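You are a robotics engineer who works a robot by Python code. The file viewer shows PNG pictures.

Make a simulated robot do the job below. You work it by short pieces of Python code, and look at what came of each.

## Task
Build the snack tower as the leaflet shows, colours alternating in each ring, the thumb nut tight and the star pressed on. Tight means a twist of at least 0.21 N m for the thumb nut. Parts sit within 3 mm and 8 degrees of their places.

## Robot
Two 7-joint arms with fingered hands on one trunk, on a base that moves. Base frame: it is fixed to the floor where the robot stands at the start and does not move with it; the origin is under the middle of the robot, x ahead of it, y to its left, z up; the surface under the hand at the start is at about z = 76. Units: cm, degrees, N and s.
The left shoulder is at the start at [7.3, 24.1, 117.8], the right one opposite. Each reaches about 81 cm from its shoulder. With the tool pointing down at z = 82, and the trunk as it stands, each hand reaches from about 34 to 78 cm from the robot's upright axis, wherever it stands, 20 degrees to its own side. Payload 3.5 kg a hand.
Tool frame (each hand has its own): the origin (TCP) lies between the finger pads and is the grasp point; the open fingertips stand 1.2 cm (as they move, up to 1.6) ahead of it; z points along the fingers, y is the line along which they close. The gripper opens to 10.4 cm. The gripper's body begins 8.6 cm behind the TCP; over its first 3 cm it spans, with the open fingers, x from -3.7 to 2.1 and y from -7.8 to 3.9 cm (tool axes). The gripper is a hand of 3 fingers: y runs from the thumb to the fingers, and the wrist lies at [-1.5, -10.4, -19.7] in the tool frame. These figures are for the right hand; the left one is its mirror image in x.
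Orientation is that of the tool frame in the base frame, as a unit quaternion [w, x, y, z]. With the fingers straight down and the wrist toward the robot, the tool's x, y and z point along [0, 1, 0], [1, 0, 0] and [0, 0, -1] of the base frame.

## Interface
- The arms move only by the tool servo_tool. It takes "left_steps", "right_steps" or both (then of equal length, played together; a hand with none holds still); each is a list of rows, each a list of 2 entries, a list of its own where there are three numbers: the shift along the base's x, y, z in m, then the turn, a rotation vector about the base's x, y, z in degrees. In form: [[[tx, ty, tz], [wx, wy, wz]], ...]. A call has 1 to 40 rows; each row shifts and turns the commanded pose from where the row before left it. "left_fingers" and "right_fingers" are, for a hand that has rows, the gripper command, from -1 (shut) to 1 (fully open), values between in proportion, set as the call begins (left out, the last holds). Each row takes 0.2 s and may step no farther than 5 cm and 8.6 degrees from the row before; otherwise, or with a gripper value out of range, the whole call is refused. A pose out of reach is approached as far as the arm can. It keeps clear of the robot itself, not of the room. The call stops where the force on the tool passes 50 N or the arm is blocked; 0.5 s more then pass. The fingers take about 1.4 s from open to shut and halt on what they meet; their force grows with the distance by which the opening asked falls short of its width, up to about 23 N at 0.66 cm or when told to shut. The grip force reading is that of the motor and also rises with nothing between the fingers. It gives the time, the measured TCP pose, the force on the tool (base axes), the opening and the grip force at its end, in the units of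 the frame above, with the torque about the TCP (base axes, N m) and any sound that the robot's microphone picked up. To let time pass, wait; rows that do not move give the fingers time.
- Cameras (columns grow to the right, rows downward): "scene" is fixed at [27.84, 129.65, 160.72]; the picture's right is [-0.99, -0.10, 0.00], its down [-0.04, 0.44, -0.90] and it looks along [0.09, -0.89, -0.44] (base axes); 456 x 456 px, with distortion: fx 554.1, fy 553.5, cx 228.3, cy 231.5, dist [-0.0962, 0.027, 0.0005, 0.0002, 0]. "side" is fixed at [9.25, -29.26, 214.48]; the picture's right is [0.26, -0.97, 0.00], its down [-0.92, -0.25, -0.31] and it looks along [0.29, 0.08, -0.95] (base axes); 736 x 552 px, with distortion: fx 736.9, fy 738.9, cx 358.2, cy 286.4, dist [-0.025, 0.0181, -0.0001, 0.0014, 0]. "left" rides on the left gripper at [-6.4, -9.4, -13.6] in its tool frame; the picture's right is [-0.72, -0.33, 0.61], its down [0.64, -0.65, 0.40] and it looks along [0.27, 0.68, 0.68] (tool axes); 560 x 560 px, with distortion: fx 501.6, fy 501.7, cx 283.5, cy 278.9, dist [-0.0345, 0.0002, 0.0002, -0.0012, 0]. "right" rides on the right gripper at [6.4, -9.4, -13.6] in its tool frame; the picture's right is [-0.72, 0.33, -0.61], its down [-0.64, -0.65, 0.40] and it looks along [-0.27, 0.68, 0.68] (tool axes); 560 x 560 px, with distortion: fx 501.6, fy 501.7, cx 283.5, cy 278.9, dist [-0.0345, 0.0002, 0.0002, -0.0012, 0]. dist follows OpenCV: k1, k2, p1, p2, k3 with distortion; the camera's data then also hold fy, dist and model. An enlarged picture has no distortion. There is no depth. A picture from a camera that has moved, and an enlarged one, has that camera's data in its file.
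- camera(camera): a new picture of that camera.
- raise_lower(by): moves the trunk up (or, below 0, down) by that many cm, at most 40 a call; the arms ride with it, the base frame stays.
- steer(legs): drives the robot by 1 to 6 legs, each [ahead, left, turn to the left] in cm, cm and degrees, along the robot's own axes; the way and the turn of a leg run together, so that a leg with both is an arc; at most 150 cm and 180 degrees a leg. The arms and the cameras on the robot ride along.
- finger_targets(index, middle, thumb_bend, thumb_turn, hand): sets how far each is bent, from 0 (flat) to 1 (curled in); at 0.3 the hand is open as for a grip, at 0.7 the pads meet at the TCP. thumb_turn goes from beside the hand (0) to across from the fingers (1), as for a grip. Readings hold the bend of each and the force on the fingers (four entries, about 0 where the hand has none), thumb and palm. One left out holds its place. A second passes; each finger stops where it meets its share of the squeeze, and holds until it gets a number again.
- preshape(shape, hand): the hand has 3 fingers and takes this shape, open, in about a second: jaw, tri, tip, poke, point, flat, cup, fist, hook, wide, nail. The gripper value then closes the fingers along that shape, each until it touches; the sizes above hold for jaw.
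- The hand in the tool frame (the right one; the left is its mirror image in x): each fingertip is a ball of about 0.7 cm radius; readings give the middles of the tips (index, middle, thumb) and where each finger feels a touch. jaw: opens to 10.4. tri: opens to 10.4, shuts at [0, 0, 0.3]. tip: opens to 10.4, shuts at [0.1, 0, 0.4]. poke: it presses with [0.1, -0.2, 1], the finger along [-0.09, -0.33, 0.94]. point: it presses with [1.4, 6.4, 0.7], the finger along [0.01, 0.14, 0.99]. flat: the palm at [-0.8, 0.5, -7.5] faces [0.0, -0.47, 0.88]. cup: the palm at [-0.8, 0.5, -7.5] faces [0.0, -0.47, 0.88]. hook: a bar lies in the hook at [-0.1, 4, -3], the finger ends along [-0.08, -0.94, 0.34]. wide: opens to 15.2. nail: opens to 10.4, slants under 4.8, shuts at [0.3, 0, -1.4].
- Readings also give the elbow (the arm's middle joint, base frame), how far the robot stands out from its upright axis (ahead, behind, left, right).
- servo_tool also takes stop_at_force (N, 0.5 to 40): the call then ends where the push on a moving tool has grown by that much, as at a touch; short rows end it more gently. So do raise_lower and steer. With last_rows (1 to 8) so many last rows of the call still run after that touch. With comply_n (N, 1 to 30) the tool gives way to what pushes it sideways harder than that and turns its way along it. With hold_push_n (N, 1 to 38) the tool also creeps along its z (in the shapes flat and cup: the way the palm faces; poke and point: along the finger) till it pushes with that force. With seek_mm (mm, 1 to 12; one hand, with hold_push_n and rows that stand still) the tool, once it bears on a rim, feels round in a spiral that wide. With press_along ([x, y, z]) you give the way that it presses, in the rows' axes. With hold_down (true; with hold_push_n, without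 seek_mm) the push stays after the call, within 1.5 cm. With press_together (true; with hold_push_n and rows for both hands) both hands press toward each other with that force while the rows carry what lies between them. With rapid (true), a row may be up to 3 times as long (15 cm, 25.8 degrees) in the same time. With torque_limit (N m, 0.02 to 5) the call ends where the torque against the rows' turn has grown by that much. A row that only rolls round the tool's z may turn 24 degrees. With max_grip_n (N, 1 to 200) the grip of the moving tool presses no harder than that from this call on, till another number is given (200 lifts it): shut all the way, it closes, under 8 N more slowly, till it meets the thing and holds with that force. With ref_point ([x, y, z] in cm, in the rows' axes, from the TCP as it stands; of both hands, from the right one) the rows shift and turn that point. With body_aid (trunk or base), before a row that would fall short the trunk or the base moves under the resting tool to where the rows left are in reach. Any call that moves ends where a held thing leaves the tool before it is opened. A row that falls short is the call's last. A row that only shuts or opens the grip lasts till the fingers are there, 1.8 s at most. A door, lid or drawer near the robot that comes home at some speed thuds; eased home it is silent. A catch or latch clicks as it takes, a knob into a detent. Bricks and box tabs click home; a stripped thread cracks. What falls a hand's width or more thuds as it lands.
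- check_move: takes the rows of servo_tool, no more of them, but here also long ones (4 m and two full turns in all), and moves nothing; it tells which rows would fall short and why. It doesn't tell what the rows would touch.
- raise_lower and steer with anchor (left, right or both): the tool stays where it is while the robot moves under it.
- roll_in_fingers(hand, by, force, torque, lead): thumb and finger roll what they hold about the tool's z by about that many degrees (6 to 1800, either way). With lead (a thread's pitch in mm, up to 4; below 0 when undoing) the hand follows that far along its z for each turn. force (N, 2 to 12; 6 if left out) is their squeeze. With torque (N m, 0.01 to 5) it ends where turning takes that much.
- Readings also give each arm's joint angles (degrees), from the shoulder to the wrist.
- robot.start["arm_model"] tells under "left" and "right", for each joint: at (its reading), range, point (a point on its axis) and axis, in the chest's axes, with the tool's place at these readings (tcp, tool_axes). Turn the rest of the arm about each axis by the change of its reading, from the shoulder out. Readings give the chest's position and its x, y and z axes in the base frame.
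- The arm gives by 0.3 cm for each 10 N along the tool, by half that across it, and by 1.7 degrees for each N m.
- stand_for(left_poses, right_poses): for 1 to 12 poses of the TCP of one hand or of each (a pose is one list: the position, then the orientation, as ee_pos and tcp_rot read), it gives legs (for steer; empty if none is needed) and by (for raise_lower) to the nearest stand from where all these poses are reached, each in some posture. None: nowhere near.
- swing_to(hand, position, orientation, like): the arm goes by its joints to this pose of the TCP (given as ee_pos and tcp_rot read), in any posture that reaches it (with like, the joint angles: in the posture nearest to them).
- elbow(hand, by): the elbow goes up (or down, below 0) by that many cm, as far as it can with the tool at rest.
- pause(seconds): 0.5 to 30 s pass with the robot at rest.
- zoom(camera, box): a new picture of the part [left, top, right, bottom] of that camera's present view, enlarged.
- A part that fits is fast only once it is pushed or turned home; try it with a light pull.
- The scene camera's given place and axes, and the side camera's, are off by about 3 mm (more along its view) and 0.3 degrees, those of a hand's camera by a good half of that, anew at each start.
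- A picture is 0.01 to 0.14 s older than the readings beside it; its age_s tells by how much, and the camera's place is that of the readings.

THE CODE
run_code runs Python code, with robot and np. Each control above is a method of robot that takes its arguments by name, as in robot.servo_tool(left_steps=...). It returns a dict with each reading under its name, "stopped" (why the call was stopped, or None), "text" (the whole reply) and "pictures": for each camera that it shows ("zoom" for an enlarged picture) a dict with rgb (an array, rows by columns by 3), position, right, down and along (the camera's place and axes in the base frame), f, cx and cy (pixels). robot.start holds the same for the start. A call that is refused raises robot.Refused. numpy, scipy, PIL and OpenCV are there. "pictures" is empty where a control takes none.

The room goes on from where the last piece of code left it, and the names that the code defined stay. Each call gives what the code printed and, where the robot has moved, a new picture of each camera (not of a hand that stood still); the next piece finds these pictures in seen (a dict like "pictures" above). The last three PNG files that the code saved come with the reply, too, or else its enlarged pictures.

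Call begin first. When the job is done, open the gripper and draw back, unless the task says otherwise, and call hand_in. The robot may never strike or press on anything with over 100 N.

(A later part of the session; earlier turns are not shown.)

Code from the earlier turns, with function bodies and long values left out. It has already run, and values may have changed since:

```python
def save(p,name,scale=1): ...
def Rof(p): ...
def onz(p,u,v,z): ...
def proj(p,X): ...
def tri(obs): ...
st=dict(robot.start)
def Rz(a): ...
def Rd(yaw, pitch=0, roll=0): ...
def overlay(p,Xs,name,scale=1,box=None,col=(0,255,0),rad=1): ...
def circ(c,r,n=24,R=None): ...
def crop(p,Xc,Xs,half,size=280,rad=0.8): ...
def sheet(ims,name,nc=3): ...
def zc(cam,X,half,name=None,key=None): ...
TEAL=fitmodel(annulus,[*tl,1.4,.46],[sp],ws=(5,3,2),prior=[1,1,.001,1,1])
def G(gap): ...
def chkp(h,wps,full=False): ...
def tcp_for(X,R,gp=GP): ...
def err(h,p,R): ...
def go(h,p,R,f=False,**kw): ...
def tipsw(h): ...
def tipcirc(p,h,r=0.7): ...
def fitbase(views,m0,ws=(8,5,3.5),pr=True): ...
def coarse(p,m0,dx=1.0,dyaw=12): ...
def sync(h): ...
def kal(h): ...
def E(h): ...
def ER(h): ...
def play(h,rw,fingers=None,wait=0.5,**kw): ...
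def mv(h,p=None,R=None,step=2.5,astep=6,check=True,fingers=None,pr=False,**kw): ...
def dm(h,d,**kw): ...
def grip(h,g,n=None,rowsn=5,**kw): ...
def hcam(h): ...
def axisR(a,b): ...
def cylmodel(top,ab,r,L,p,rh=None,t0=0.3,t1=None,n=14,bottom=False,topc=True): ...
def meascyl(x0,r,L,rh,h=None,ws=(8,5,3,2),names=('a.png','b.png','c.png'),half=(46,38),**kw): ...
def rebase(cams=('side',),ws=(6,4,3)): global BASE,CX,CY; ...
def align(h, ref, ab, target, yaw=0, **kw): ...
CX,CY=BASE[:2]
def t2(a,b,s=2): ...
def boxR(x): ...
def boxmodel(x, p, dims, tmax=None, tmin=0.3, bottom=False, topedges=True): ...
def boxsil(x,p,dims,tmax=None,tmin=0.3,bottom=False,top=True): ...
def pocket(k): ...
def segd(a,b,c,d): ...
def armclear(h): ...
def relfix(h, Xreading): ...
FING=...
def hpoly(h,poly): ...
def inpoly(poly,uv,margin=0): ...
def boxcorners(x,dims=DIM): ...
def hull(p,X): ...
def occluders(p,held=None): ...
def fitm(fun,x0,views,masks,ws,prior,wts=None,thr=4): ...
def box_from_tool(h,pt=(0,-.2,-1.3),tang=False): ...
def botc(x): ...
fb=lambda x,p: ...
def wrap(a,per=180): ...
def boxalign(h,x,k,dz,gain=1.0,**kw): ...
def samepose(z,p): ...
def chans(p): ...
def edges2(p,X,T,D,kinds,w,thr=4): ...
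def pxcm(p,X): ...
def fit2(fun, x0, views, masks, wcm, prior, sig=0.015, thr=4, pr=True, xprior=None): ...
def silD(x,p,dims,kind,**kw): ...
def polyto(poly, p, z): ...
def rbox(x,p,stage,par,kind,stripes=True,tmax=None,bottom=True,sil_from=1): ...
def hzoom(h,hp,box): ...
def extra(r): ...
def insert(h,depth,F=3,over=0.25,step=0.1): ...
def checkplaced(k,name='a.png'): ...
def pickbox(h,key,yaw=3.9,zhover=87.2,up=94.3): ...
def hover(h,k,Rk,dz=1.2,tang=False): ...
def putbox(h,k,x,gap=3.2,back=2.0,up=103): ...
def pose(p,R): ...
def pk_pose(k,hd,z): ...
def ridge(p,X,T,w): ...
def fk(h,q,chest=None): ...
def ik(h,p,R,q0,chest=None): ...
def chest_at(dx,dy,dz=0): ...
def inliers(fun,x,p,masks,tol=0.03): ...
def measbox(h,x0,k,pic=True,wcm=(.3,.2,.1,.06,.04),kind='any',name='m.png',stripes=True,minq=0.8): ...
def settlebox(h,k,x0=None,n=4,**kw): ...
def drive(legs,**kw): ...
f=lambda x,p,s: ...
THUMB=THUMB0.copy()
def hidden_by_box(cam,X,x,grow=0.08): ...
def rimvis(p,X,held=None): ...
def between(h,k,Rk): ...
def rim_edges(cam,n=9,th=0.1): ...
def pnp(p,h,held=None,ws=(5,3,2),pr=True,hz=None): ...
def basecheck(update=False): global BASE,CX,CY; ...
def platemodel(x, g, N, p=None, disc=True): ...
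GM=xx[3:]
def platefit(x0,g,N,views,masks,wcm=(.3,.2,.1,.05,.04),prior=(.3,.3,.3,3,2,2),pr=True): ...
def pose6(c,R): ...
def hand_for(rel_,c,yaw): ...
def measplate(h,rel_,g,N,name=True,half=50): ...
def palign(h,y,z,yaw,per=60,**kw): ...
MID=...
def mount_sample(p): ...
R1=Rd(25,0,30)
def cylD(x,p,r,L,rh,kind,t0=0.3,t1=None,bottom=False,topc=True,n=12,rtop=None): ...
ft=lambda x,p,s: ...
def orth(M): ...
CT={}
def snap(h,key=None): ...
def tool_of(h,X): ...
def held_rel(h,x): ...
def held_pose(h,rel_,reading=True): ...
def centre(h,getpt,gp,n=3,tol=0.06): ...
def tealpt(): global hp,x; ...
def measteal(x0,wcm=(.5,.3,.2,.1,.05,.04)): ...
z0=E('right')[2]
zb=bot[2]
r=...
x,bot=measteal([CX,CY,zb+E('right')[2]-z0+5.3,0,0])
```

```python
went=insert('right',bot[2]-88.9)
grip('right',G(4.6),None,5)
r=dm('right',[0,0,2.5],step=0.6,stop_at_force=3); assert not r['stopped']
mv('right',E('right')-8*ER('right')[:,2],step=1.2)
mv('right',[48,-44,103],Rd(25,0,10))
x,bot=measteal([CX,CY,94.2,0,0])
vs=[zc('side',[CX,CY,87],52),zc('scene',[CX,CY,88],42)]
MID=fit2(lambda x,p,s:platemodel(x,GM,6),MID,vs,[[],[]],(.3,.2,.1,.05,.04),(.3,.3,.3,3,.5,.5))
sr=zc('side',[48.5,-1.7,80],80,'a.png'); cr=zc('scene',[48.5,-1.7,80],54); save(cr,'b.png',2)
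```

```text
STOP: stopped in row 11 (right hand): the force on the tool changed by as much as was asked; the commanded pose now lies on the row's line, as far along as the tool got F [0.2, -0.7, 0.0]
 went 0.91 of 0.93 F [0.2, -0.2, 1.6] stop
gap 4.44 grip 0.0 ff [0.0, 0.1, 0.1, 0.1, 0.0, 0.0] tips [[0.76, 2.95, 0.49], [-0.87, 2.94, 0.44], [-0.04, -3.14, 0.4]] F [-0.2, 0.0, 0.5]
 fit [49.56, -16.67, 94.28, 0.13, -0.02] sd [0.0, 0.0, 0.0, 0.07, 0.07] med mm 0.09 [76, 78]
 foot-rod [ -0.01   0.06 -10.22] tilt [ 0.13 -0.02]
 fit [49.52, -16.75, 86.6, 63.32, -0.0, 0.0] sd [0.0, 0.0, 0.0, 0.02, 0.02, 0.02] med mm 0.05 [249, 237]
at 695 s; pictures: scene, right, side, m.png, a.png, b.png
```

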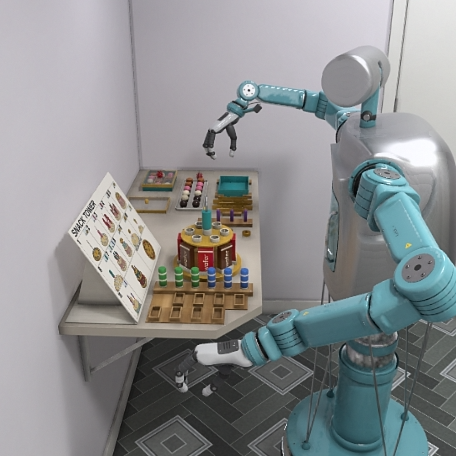

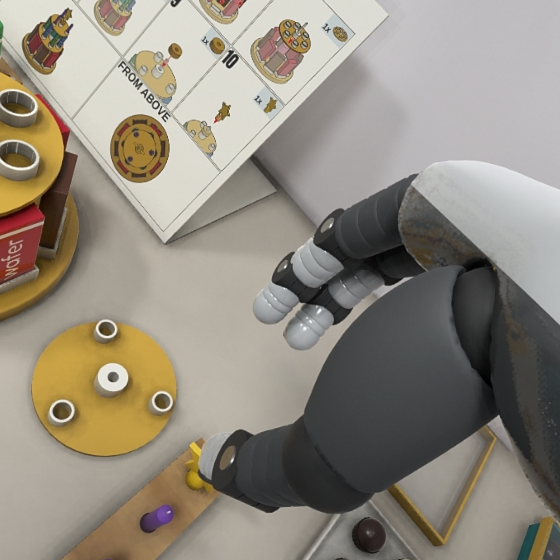

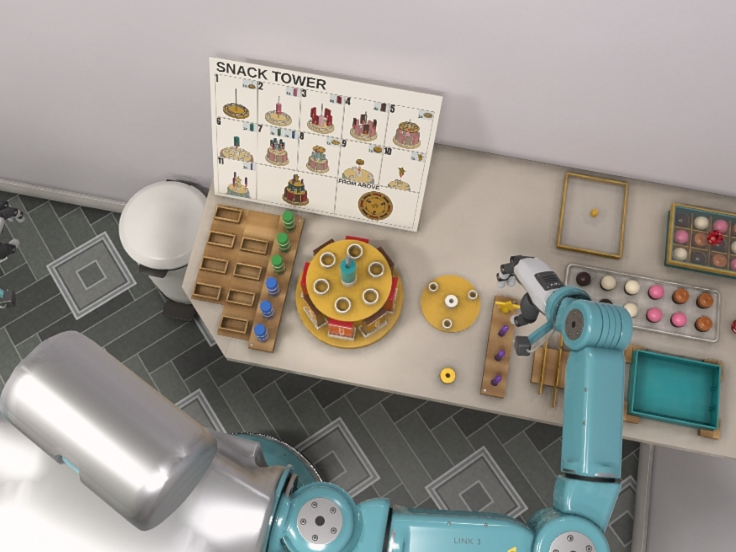

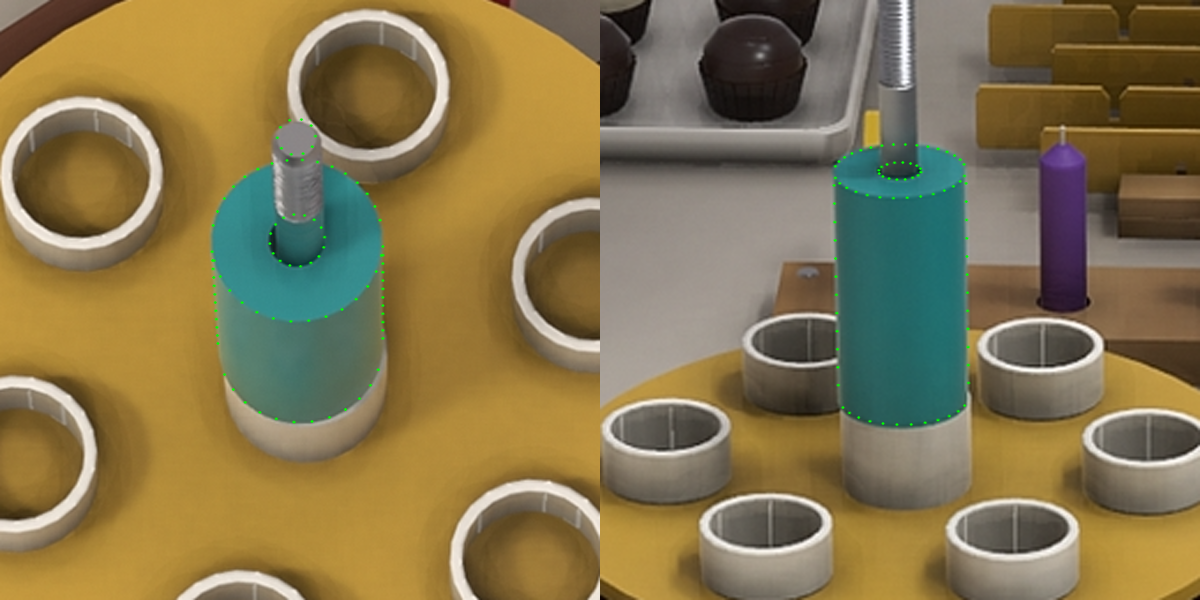

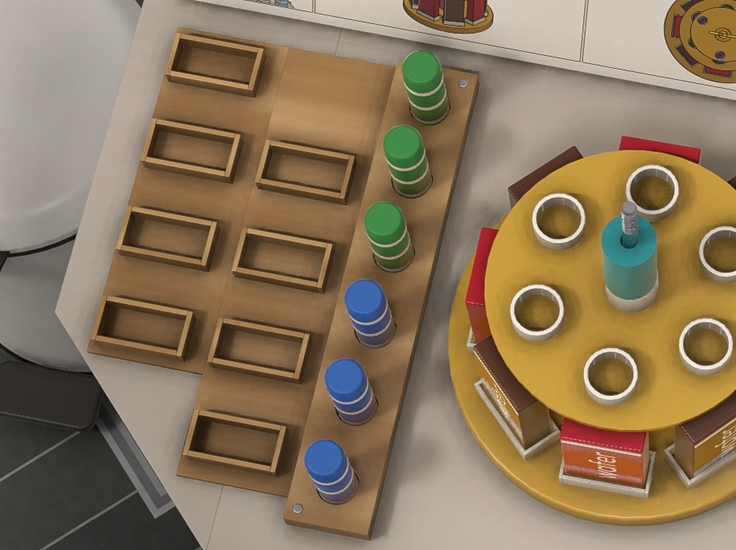

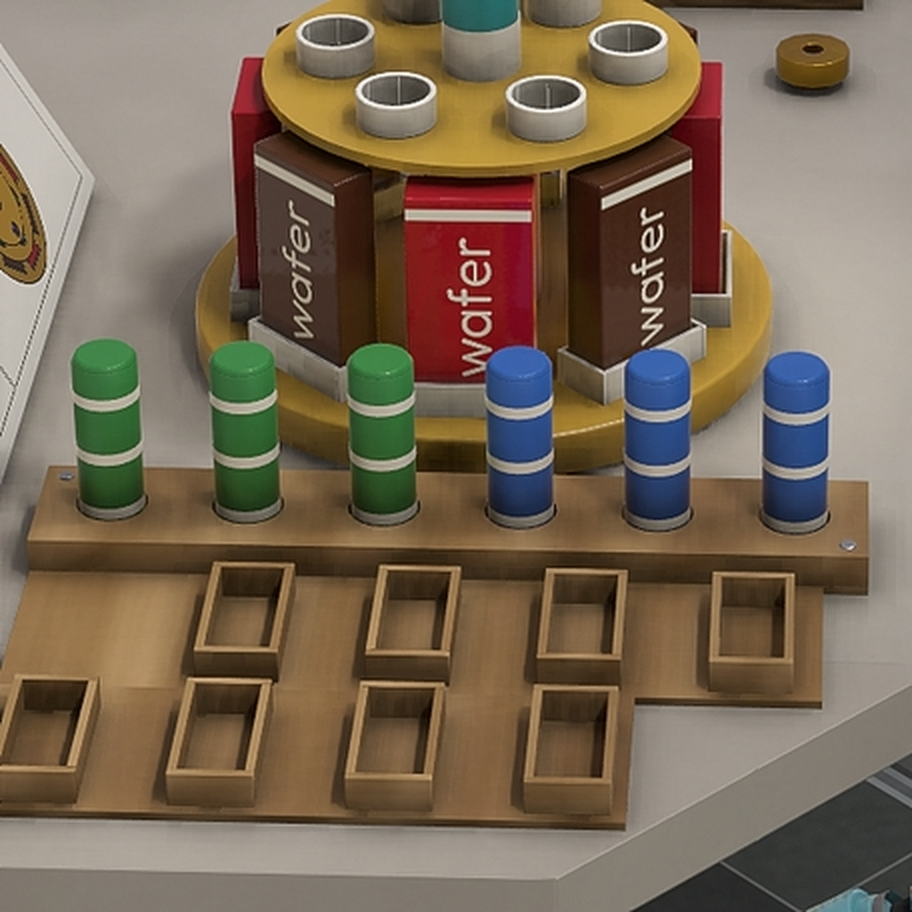

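```python
def rollmodel(x,p,g,kind,t1=None,bottom=False,rings=(0,1,2),top=True,t0=0.5):
    r,L,q,s0,sp,sw=g; R=axisR(*x[3:5]); ax=R[:,2]; c=np.array(x[:3]); cam=np.array(p['position']); out=[]
    t1=L-0.5 if t1 is None else t1
    v=cam-c; v-=ax*(v@ax); Dd=np.linalg.norm(v); v/=Dd; s=np.cross(ax,v); cc=r/Dd
    def arc(a0,a1,n): a=np.linspace(a0,a1,n); return np.cos(a)[:,None]*v+np.sin(a)[:,None]*s
    def torus(cen,V):
        X=cen+(r-q)*V; T=np.cross(ax,V); n=np.cross(T,X-cam); n/=np.linalg.norm(n,axis=1)[:,None]; n*=np.sign((n*V).sum(1))[:,None]
        out.append((X+q*n,T,-n,[kind]*len(V)))
    if top: torus(c-q*ax,arc(np.pi-1.35,np.pi+1.35,16))
    if bottom: torus(c-(L-q)*ax,arc(-1.2,1.2,12))
    for sg in(-1,1):
        o=cc*v+sg*np.sqrt(1-cc*cc)*s; ts=np.linspace(t0,t1,16); ts=np.array([t for t in ts if all(abs(t-(s0+k*sp))>sw/2+.12 for k in range(3))]) if False else ts
        out.append((c+r*o-ts[:,None]*ax,np.tile(ax,(len(ts),1)),np.tile(-o,(len(ts),1)),[kind]*len(ts)))
    for k in rings:
        V=arc(-1.1,1.1,9)
        for e in(-1,1): out.append((c-(s0+k*sp+e*sw/2)*ax+(r+.01)*V,np.cross(ax,V),np.tile(e*ax,(9,1)),['ringR']*9))
    return [np.concatenate([o[i] for o in out]) for i in range(4)]
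_ch0=chans
def chans(p):
    c=_ch0(p)
    if 'ringR' not in c: c['ringR']=c['I'][...,0]
    return c
tb,e=tri([(sr,326,460),(cr,797/2,364/2)]); print(tb,e)
a=zc('side',tb-[0,0,3],46); b=zc('scene',tb-[0,0,3],38)
xx=fit2(lambda x,p,s:rollmodel([*x[:3],0,0],p,(x[3],7,*x[4:8]),'blue',t1=5,rings=(0,1)),[*tb,1.1,.25,1.45,2.1,.35],[a,b],[[],[]],(.25,.15,.08,.05,.04),[.3,.3,.3,.2,.2,.4,.3,.1])
GR=(xx[3],7.0,*xx[4:8]); print(GR)
sheet([crop(v,tb-[0,0,3],rollmodel([*xx[:3],0,0],v,GR,'blue',bottom=True)[0],130,700) for v in(a,b)],'m.png',2)
```

```text
[37.12 -3.24 83.13] [0.035935937446094815, 0.03593593744608935]
 fit [37.17, -3.1, 83.22, 1.08, 0.33, 1.44, 2.1, 0.42] sd [0.0, 0.0, 0.03, 0.0, 0.05, 0.03, 0.01, 0.01] med mm 0.08 [83, 80]
(np.float64(1.0812433122406324), 7.0, np.float64(0.3324558025966757), np.float64(1.444108018465376), np.float64(2.1008839173455334), np.float64(0.4159575817255503))
at 695 s; pictures: m.png
```

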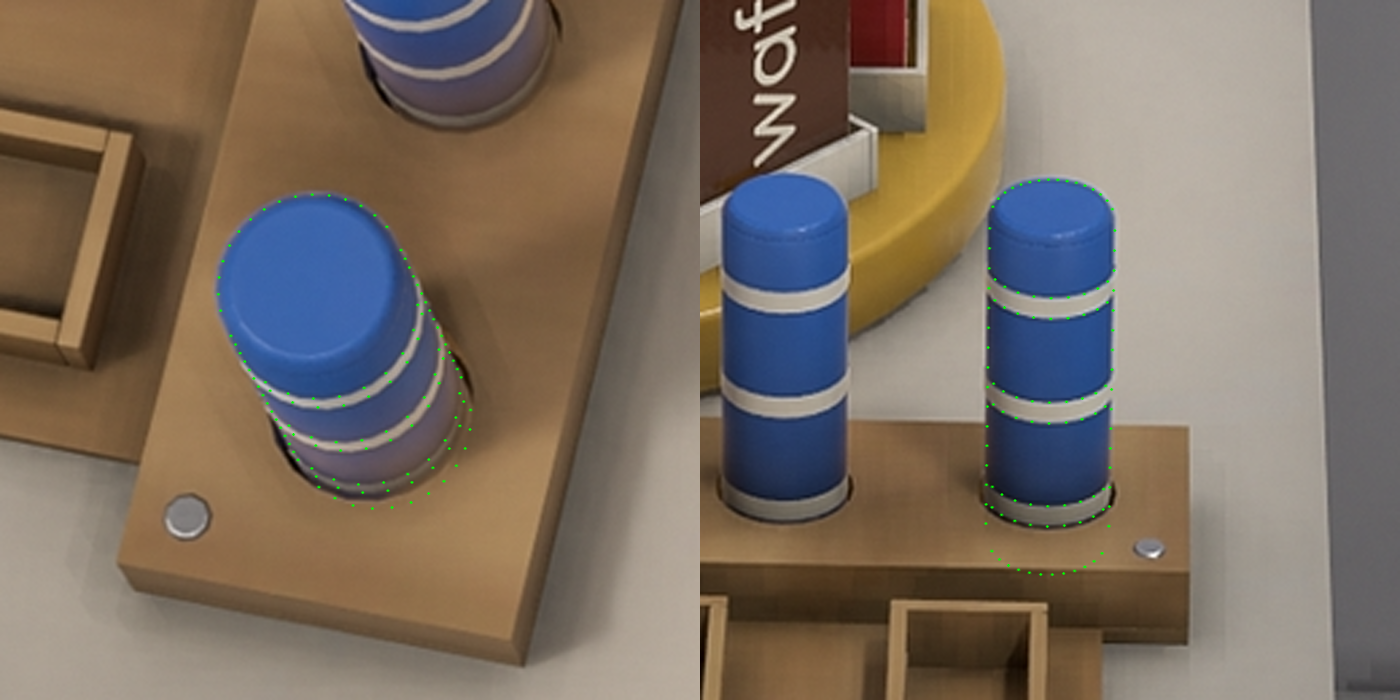

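```python
GR=(1.085,7.0,0.3,1.4,2.1,0.42)
ROLL={}
for k,(uu,vv) in dict(u0=(326,460),u1=(345,378),u2=(365,299),g0=(384,221),g1=(403,144),g2=(421,69)).items():
    c=onz(sr,uu,vv,83.2); kind='blue' if k[0]=='u' else 'green'; print(k,end='')
    ROLL[k]=fit2(lambda x,p,s:rollmodel([*x,0,0],p,GR,kind,t1=5,rings=(0,1)),c,[sr,cr],[[],[]],(.25,.15,.08,.05),[.3,.3,.1])
drive([[0,-6.5,0]])
def cup(a,M=None,g=None):
    M=MID if M is None else M; g=GM if g is None else g
    n=6 if g is GM else 3; k=np.round((a-M[3])/(360/n)); R=axisR(M[4],M[5])@Rz(M[3]+k*360/n)
    return M[:3]+R@[g[2],0,g[5]]
PLAN=[('u2',303.3,3.3),('g2',3.3,-60),('g1',243.3,-27),('u1',63.3,-27),('g0',123.3,3.3),('u0',183.3,-60)]
for k,a,H in PLAN:
    r_=ROLL[k]; c=cup(a)
    print(k,chkp('left',[([46,30,102],Rd(-10,10)),([r_[0],r_[1]+3,96],Rd(-50)),([r_[0],r_[1],82.3],Rd(-50)),([r_[0],r_[1]+1,103],Rd(-50)),([c[0],c[1],106.5],Rd(H)),([c[0],c[1],93],Rd(H))]))
```

```text
u0 fit [37.18, -3.09, 83.19] sd [0.0, 0.0, 0.0] med mm 0.11 [84, 80]
u1 fit [41.78, -2.77, 83.18] sd [0.0, 0.0, 0.0] med mm 0.11 [84, 82]
u2 fit [46.36, -2.45, 83.19] sd [0.0, 0.0, 0.0] med mm 0.11 [84, 83]
g0 fit [50.96, -2.14, 83.18] sd [0.0, 0.0, 0.0] med mm 0.11 [84, 80]
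g1 fit [55.55, -1.82, 83.18] sd [0.0, 0.0, 0.0] med mm 0.10 [82, 81]
g2 fit [60.15, -1.51, 83.18] sd [0.0, 0.0, 0.0] med mm 0.11 [83, 80]
robot [0.22, -7.07, 0.2] stopped None chest [5.71, -7.28, 117.86] [43.1  40.86 85.01] [ 47.91 -50.53 102.84]
u2 (True, 'every row is in reach')
g2 (True, 'every row is in reach')
g1 (True, 'every row is in reach')
u1 (True, 'every row is in reach')
g0 (True, 'every row is in reach')
u0 (True, 'every row is in reach')
at 698 s; pictures: scene, right, left, side
```

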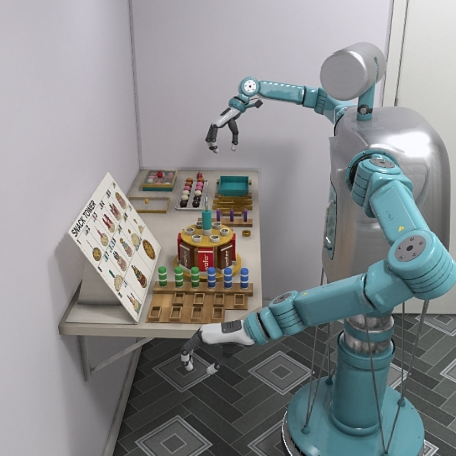

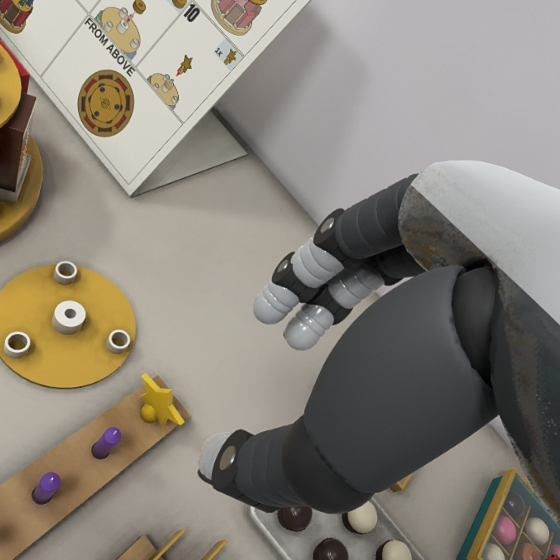

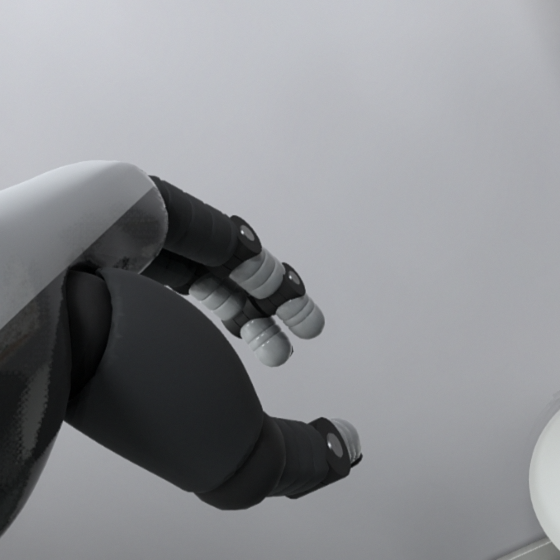

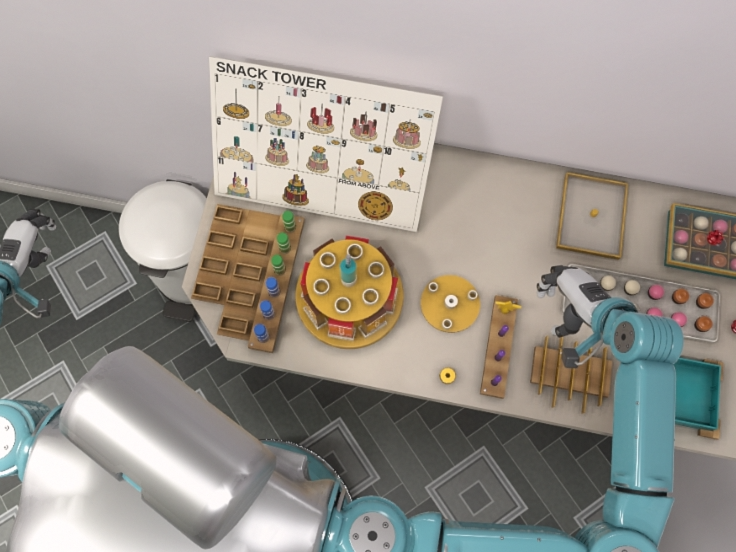

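```python
THUMB_H=np.array([(204,420),(236,404),(298,404),(316,356),(346,312),(400,274),(560,255),(560,560),(330,560),(280,490),(230,478),(204,455)],np.float32)
def pickroll(h,key,H=-42,up=96):
    c=ROLL[key]; R=Rd(H); kind='blue' if key[0]=='u' else 'green'
    mv(h,[c[0],c[1]+1.5,max(E(h)[2],97) if E(h)[2]<101 else 101],R,fingers=G(3.4))
    mv(h,[c[0],c[1],c[2]+2.2],R,step=1.5); armclear(h)
    f=lambda x,p,s:rollmodel([*x,0,0],p,GR,kind,t1=5,rings=(0,1))
    def getpt():
        hp=hcam(h); hz=hzoom(h,hp,[105,290,345,530]); x=fit2(f,c,[hz],[[polyto(hpoly(h,THUMB_H),hp,hz)]],(.35,.2,.1,.05),[.3,.3,.1])
        overlay(hz,f(x,hz,0)[0],'a.png',1.1)
        if np.abs(x-c).max()>0.4: raise RuntimeError('fit far off')
        return x
    centre(h,getpt,np.array([0,0,2.2]),n=2,tol=0.1)
    r=dm(h,[0,0,-3.1],step=0.5,stop_at_force=3)
    if r['stopped']: raise RuntimeError('touch on the way down')
    centre(h,getpt,np.array([0,-.1,-.9]),n=2,tol=0.1)
    grip(h,-1,6,7)
    if not 1.0<st[h+'_finger_gap']<2.2: raise RuntimeError('odd gap')
    r=dm(h,[0,0,1.8],step=0.4,stop_at_force=5)
    if r['stopped']: raise RuntimeError('stuck')
    mv(h,[E(h)[0],E(h)[1]+1,up],step=1.5,pr=True)
mv('left',[46,30,102],Rd(-10,10)); mv('left',[46,8,100],Rd(-42),fingers=G(3.4))
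pickroll('left','u2',up=102)
```

```text
left wrist [ 40.   6. 105.] elbow [ 32.  32. 108.] forearm-rod 25.3 J [76.7, 36.7, -89.4, 115.4, 43.3, -57.6, 45.5]
 fit [46.23, -2.4, 83.24] sd [0.02, 0.0, 0.03] med mm 0.06 [65]
 centre err (tool) [ 0.05  0.03 -0.15]
 fit [46.43, -2.41, 83.28] sd [0.02, 0.01, 0.03] med mm 0.05 [56]
 centre err (tool) [-0.01  0.09  0.  ]
gap 1.41 grip 5.8 ff [3.6, 2.5, 0.0, 0.1, 5.9, 0.0] tips [[-0.93, 1.16, 0.45], [0.94, 1.23, 0.42], [0.01, -1.79, 0.36]] F [-0.5, -0.5, 1.6]
left t 719.4 pos [ 46.25  -1.61 102.09] yaw -41.9 z [0.001, -0.006, -1.0] F [0.0, 0.7, -0.1] T [-0.03, -0.05, 0.0] gap 1.53 grip 5.8 stopped None
at 719 s; pictures: scene, left, side, a.png
```

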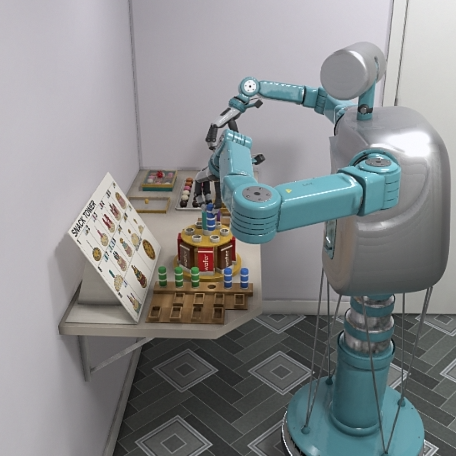

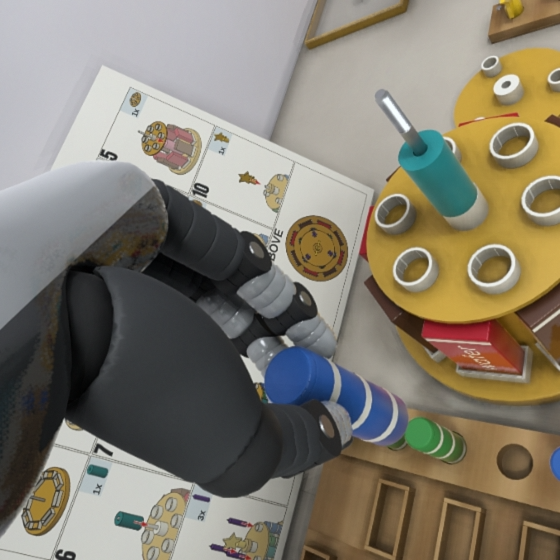

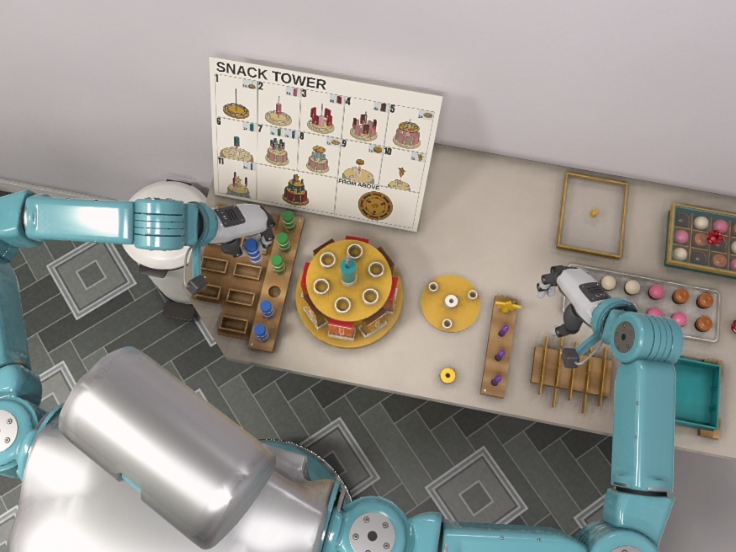

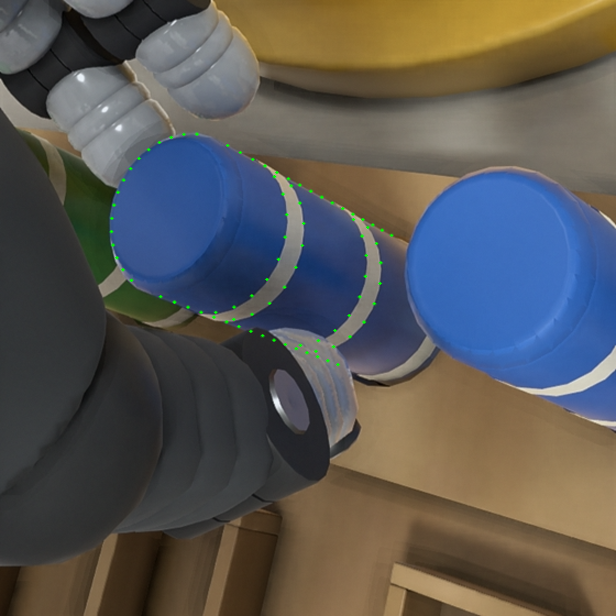

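```python
INCUP={}
def cylhull(p,top,r,L,ab=(0,0)):
    R=axisR(*ab); return hull(p,np.concatenate([circ(top,r,20,R),circ(np.array(top)-L*R[:,2],r,20,R)]))
def hidden_by_cyl(cam,X,top,r,L):
    d=X-cam; o=cam[:2]-np.array(top[:2]); A=(d[:,:2]**2).sum(1); B=d[:,:2]@o; Cc=o@o-r*r; disc=B*B-A*Cc
    sq=np.sqrt(np.maximum(disc,0)); t1=(-B-sq)/A; t2=(-B+sq)/A
    tz1=(top[2]-cam[2])/d[:,2]; tz2=(top[2]-L-cam[2])/d[:,2]
    tn=np.maximum(t1,np.minimum(tz1,tz2)); tf=np.minimum(t2,np.maximum(tz1,tz2))
    return (disc>0)&(tn<tf)&(tn<0.995)&(tf>0)
def towercyls(): return [([CX,CY,94.4],1.55,7.5),([CX,CY,99.3],.55,5)]+[(c+[0,0,.1],1.22,5.7) for c in INCUP.values()]
def plate_seen(M,g,N,p,cyls):
    X,T,D,K=platemodel(M,g,N); keep=np.ones(len(X),bool)
    for top,r,L in cyls: keep&=~hidden_by_cyl(np.array(p['position']),X,np.array(top),r,L)
    return keep
def measroll(h,x0,ang,kind,name='m.png'):
    hp=hcam(h); hz=hzoom(h,hp,[105,290,345,530]); ms=[polyto(hpoly(h,THUMB),hp,hz)]
    f=lambda x,p,s:rollmodel(x,p,GR,kind,bottom=True); best=None
    if x0 is None: x0=np.array([*(CT[h][0]+CT[h][1]@[0,-.15,-.9]),0,0])
    for dx,dy in[(0,0),(.2,0),(-.2,0),(0,.2),(0,-.2)]:
        xs=np.array(x0,float); xs[:2]+=[dx,dy]
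        x=fit2(f,xs,[hz],[ms],(.35,.2,.1,.06,.04),[.3,.3,.15,2.5,2.5],pr=False,xprior=x0); q=inliers(f,x,hz,ms)
        if best is None or q[0]>best[0][0]: best=(q,x)
        if q[0]>0.88*q[1]: break
    q,x=best
    keep=plate_seen(MID,GM,6,hp,towercyls()+[(x[:3]+[0,0,.1],1.25,7.15)])
    fp=lambda y,p,s:[a[keep] for a in platemodel(y,GM,6)]; hm=[hpoly(h,THUMB),hpoly(h,FING)]
    M=fit2(fp,MID,[hp],[hm],(.3,.15,.08,.05),(.15,.15,.15,1,.15,.15),pr=False); q2=inliers(fp,M,hp,hm,.04)
    bot=x[:3]-7*axisR(*x[3:5])[:,2]; d=bot-cup(ang,M)
    print(' roll',q,'plate',q2,(M-MID).round(2).tolist(),'foot-cup',d,'tilt',x[3:5])
    if name: sheet([overlay(hz,np.concatenate([f(x,hz,1)[0],fp(M,hz,0)[0]]),None,1.25,rad=.9),overlay(hp,fp(M,hp,0)[0],None,1.25,rad=.9)],name,2)
    if q[0]<0.7*q[1] or q2[0]<0.6*q2[1]: raise RuntimeError('poor fit')
    return x,bot,d
def settlecyl(h,meas,L,tol=0.07,ttol=1.2,n=6,dz=0.25):
    x,bot,d=meas(None)
    for i in range(n):
        if i>0 and np.linalg.norm(d[:2])<tol and np.abs(x[3:5]).max()<ttol and d[2]<dz+0.25: return x,d,True
        if i==0 or np.abs(x[3:5]).max()>=ttol or d[2]>=dz+0.25:
            tg=bot-d+[0,0,dz]; ref=relfix(h,bot); align(h,ref,x[3:5],ref+tg-bot,step=0.5); x0=np.array([*(tg+[0,0,L]),0,0])
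        else:
            s=-0.7*d*[1,1,0]; dm(h,s); x0=x.copy(); x0[:3]+=s
        x,bot,d=meas(x0)
    return x,d,bool(np.linalg.norm(d[:2])<tol and np.abs(x[3:5]).max()<ttol)
def carryroll(h,ang,H,kind):
    c=cup(ang); R=Rd(H)
    mv(h,[E(h)[0],E(h)[1]-1,106.6],Rd((H-42)/2))
    tgt=np.array([c[0],c[1],106.6])+0.15*R[:,1]
    mv(h,tgt,R,step=2)
    r=mv(h,[tgt[0],tgt[1],c[2]+1.0+6.1],R,step=0.5,stop_at_force=3); armclear(h)
    if r['stopped']: raise RuntimeError('touch on the way down')
    return settlecyl(h,lambda x0:measroll(h,x0,ang,kind),7.0)
basecheck()
x,d,ok=carryroll('left',303.3,3.3,'blue'); print(ok)
```

```text
base check: shift [-0.006, -0.002, -0.018] n 42 of 42 med px 0.15
left wrist [ 42. -20. 115.] elbow [ 36.   7. 117.] forearm-rod 17.6 J [97.6, -13.2, -93.6, 71.3, 52.9, -86.0, 90.1]
 roll (74, 83) plate (50, 148) [0.07, -0.13, 0.01, -0.05, -0.03, 0.04] foot-cup [-0.02  0.05  1.12] tilt [0.13 0.3 ]
Traceback (most recent call last):
  File "code86", line 51, in carryroll
    return settlecyl(h,lambda x0:measroll(h,x0,ang,kind),7.0)
  File "code86", line 35, in settlecyl
    x,bot,d=meas(None)
            ~~~~^^^^^^
  File "code86", line 51, in <lambda>
    return settlecyl(h,lambda x0:measroll(h,x0,ang,kind),7.0)
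                                 ~~~~~~~~^^^^^^^^^^^^^^^
  File "code86", line 32, in measroll
    if q[0]<0.7*q[1] or q2[0]<0.6*q2[1]: raise RuntimeError('poor fit')
                                         ^^^^^^^^^^^^^^^^^^^^^^^^^^^^^^
RuntimeError: poor fit
at 730 s; pictures: scene, left, side, m.png
```

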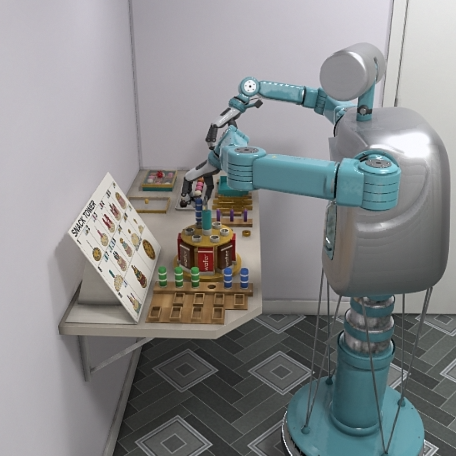

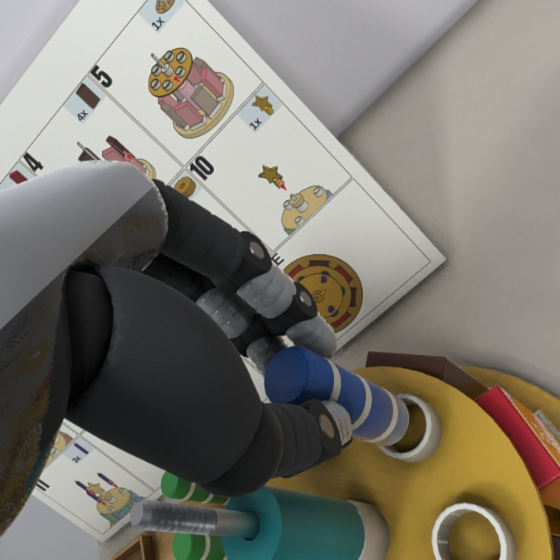

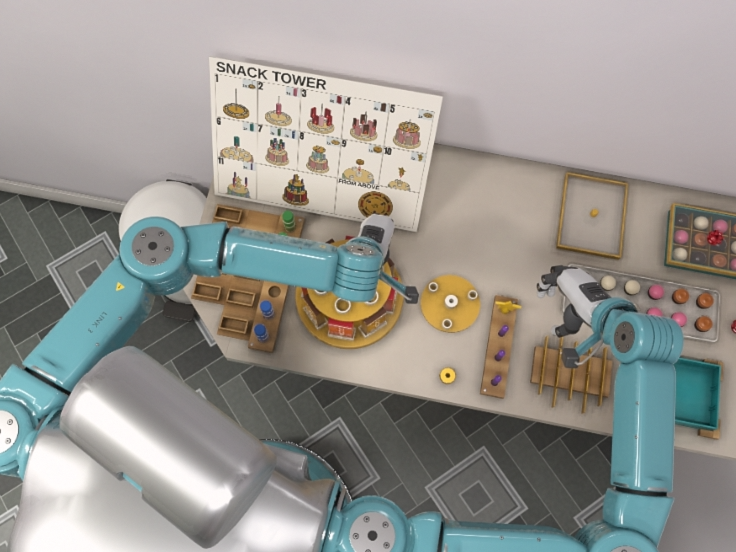

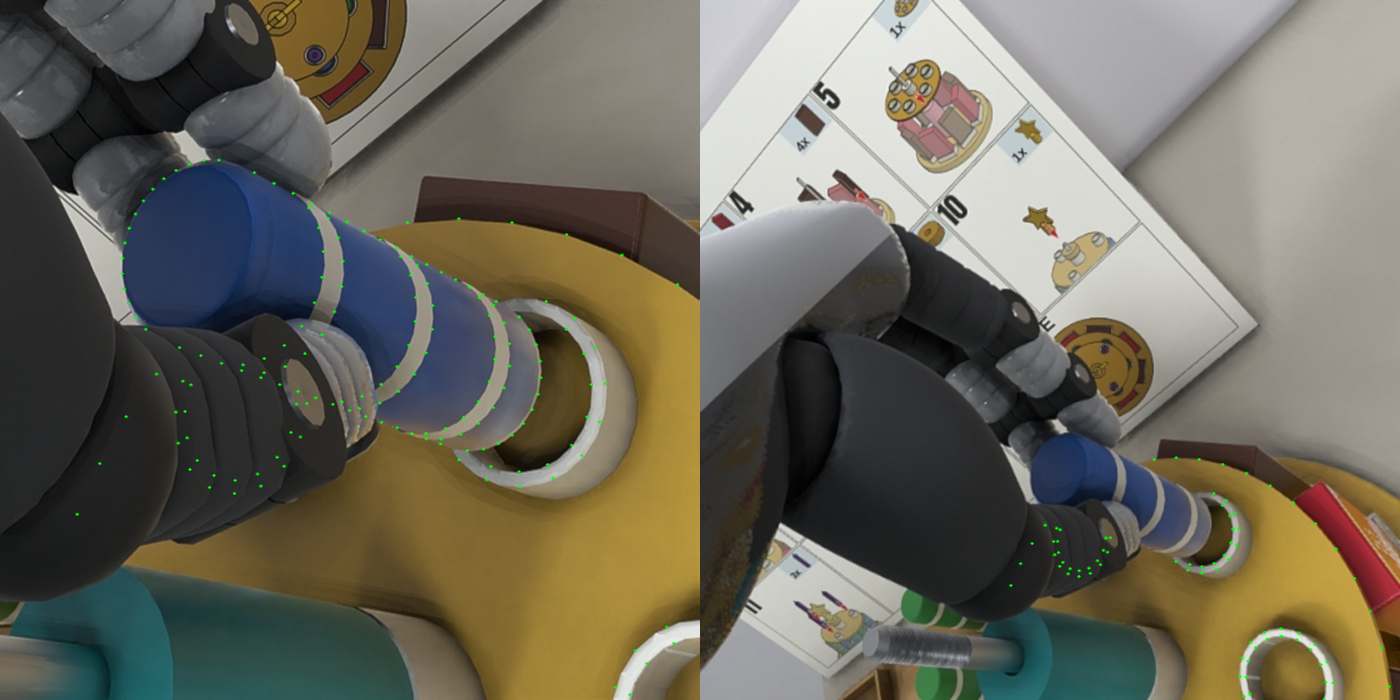

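```python
def inliers(fun,x,p,masks,tol=0.03):
    X,T,D,K=fun(x,p,9); sc=pxcm(p,X.mean(0)); uv,n,ok=edges2(p,X,T,D,K,max(2,0.07*sc)); u0=proj(p,X); H_,W_=p['rgb'].shape[:2]
    vis=(u0[:,0]>4)&(u0[:,0]<W_-4)&(u0[:,1]>4)&(u0[:,1]<H_-4)&((X-np.array(p['position']))@Rof(p)[2]>1)
    for H in masks: vis&=~inpoly(H,u0,2)
    e=np.abs(((u0-uv)*n).sum(1))/sc
    return int((ok&vis&(e<tol)).sum()),int(vis.sum())
def putroll(h,ang,d,up=103):
    need=d[2]+1.2; went=insert(h,need)
    if went<need-0.35: raise RuntimeError('not seated')
    grip(h,G(3.2),None,5)
    r=dm(h,[0,0,3],step=0.6,stop_at_force=3)
    if r['stopped']: raise RuntimeError('touch on lift')
    c=cup(ang); INCUP[ang]=np.array([c[0],c[1],93.9])
    mv(h,[E(h)[0],E(h)[1],up],step=1.5)
x,d,ok=settlecyl('left',lambda x0:measroll('left',x0,303.3,'blue'),7.0); print(ok)
if ok:
    putroll('left',303.3,d)
    mv('left',[54,2,103],Rd(-42))
    zc('side',[CX,CY,90],52,'b.png')
```

```text
roll (74, 83) plate (49, 50) [0.07, -0.13, 0.0, -0.05, -0.02, 0.04] foot-cup [-0.02  0.05  1.13] tilt [0.14 0.31]
 roll (74, 83) plate (48, 49) [0.11, -0.1, -0.01, -0.06, -0.02, 0.07] foot-cup [-0.07  0.03  0.31] tilt [0.16 0.43]
 roll (72, 83) plate (48, 49) [0.11, -0.1, -0.02, -0.09, -0.01, 0.08] foot-cup [-0.07  0.04  0.33] tilt [0.18 0.42]
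 roll (73, 82) plate (44, 45) [-0.05, -0.03, -0.08, -0.08, -0.0, 0.1] foot-cup [ 0.02 -0.08  0.38] tilt [0.19 0.29]
 roll (70, 83) plate (44, 45) [-0.04, -0.03, -0.1, -0.08, 0.0, 0.09] foot-cup [-0.01 -0.02  0.34] tilt [0.13 0.43]
True
  STOP: stopped in row 18 (left hand): the force on the tool changed by as much as was asked; the commanded pose now lies on the row's line, as far along as the tool got F [0.2, 0.6, 0.7]
 went 1.60 of 1.54 F [0.0, 0.1, 1.1] stop
gap 3.26 grip 0.0 ff [0.0, 0.0, 0.0, 0.0, 0.0, 0.0] tips [[-0.78, 2.34, 0.44], [0.95, 2.25, 0.4], [0.05, -2.38, 0.27]] F [-0.9, 1.0, -0.1]
at 748 s; pictures: scene, left, side, m.png, b.png
```

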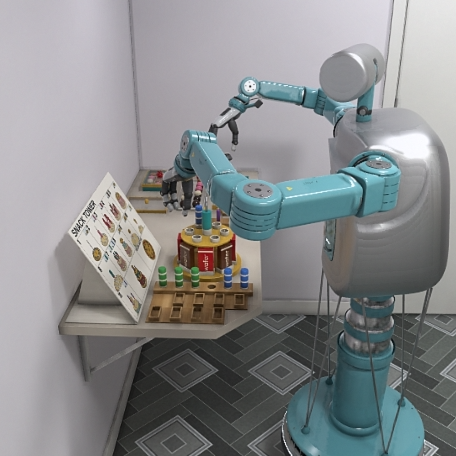

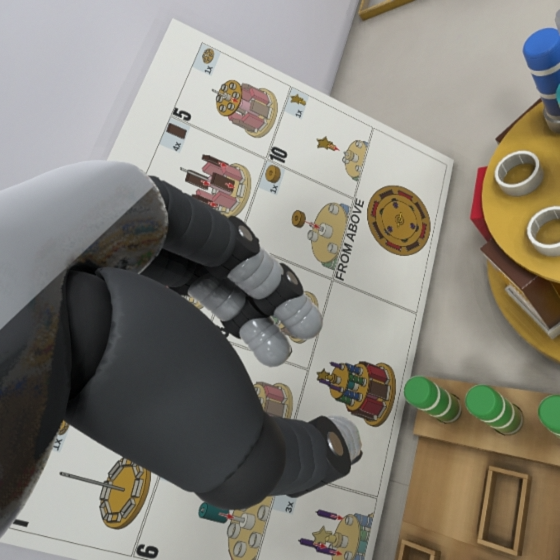

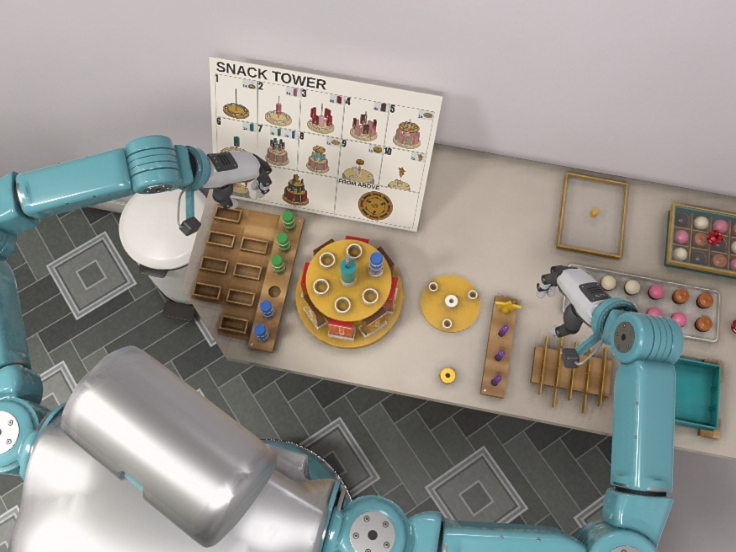

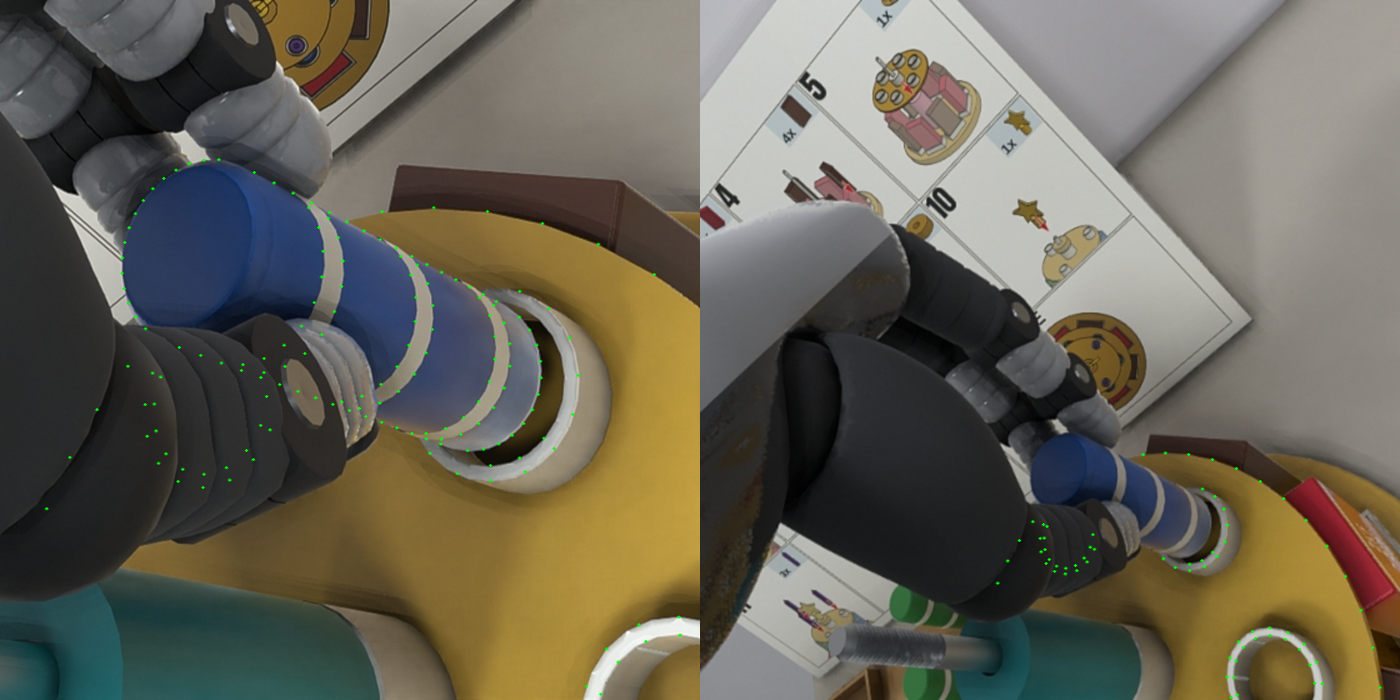

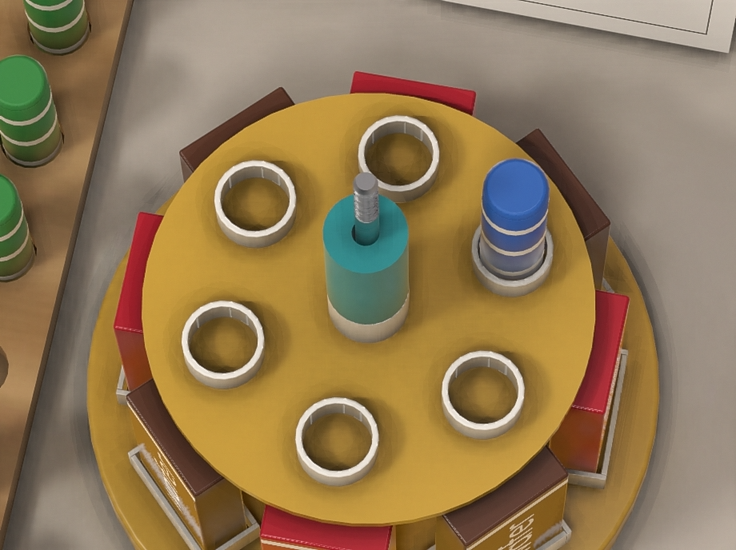

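```python
def remid():
    global MID
    v=zc('side',[CX,CY,87],52); keep=plate_seen(MID,GM,6,v,towercyls()); fp=lambda y,p,s:[a[keep] for a in platemodel(y,GM,6)]
    M=fit2(fp,MID,[v],[[]],(.3,.15,.08,.04),(.2,.2,.003,3,.01,.01),pr=False); q=inliers(fp,M,v,[],.03); print(' mid plate',(M-MID).round(2).tolist(),'yaw',M[3].round(2),q)
    if q[0]<0.45*q[1]: raise RuntimeError('plate not found')
    MID=M
def doroll(key,ang,H,after):
    remid(); pickroll('left',key,up=102); basecheck()
    x,d,ok=carryroll('left',ang,H,'blue' if key[0]=='u' else 'green')
    if not ok: raise RuntimeError('not aligned')
    putroll('left',ang,d); mv('left',after,Rd(-42))
doroll('g2',3.3,-60,[54,2,103])
zc('side',[CX,CY,90],52,'b.png')
```

```text
mid plate [-0.01, 0.05, -0.0, 0.47, 0.0, 0.0] yaw 63.79 (220, 227)
left wrist [ 53.   7. 105.] elbow [ 35.  27. 110.] forearm-rod 24.3 J [81.6, 25.0, -87.9, 77.9, 66.6, -46.1, 15.7]
 fit [60.13, -1.42, 83.25] sd [0.02, 0.0, 0.03] med mm 0.05 [66]
 centre err (tool) [ 0.   -0.12 -0.1 ]
 fit [59.98, -1.41, 83.24] sd [0.02, 0.0, 0.03] med mm 0.05 [68]
 centre err (tool) [-0.01  0.01 -0.13]
 fit [60.15, -1.37, 83.27] sd [0.02, 0.01, 0.03] med mm 0.08 [56]
 centre err (tool) [-0.04  0.18 -0.08]
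 fit [60.22, -1.4, 83.28] sd [0.02, 0.01, 0.03] med mm 0.07 [54]
 centre err (tool) [-0.05  0.02  0.01]
gap 1.38 grip 6.1 ff [3.3, 2.7, 0.0, 0.0, 5.6, 0.1] tips [[-0.95, 1.29, 0.5], [0.81, 1.32, 0.38], [-0.02, -1.8, 0.32]] F [0.3, -0.5, 0.0]
left t 764.9 pos [ 60.27  -0.63 102.03] yaw -42.2 z [-0.003, 0.001, -1.0] F [0.9, -0.9, -0.1] T [-0.01, 0.01, 0.0] gap 1.38 grip 6.0 stopped None
 base check: shift [-0.006, -0.002, -0.018] n 42 of 42 med px 0.14
left wrist [ 51.  -7. 115.] elbow [ 38.  18. 114.] forearm-rod 18.7 J [91.6, 7.8, -85.5, 76.3, 76.3, -55.2, 9.9]
 roll (72, 86) plate (68, 68) [0.21, 0.07, 0.01, 0.04, 0.01, -0.02] foot-cup [-0.01  0.12  0.74] tilt [ 0.85 -1.03]
 roll (70, 86) plate (64, 64) [0.03, 0.02, -0.03, 0.01, -0.05, -0.0] foot-cup [-0.    0.03  0.27] tilt [0.01 0.1 ]
  STOP: stopped in row 18 (left hand): the force on the tool changed by as much as was asked; the commanded pose now lies on the row's line, as far along as the tool got F [0.7, 1.0, 2.1]
 went 1.57 of 1.47 F [0.1, -0.5, 0.9] stop
gap 3.1 grip 0.0 ff [0.0, 0.1, 0.1, 0.0, 0.1, 0.0] tips [[-0.81, 2.35, 0.31], [0.92, 2.3, 0.36], [-0.01, -2.39, 0.33]] F [-0.3, 0.0, 0.2]
at 789 s; pictures: scene, side, a.png, m.png, b.png
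```

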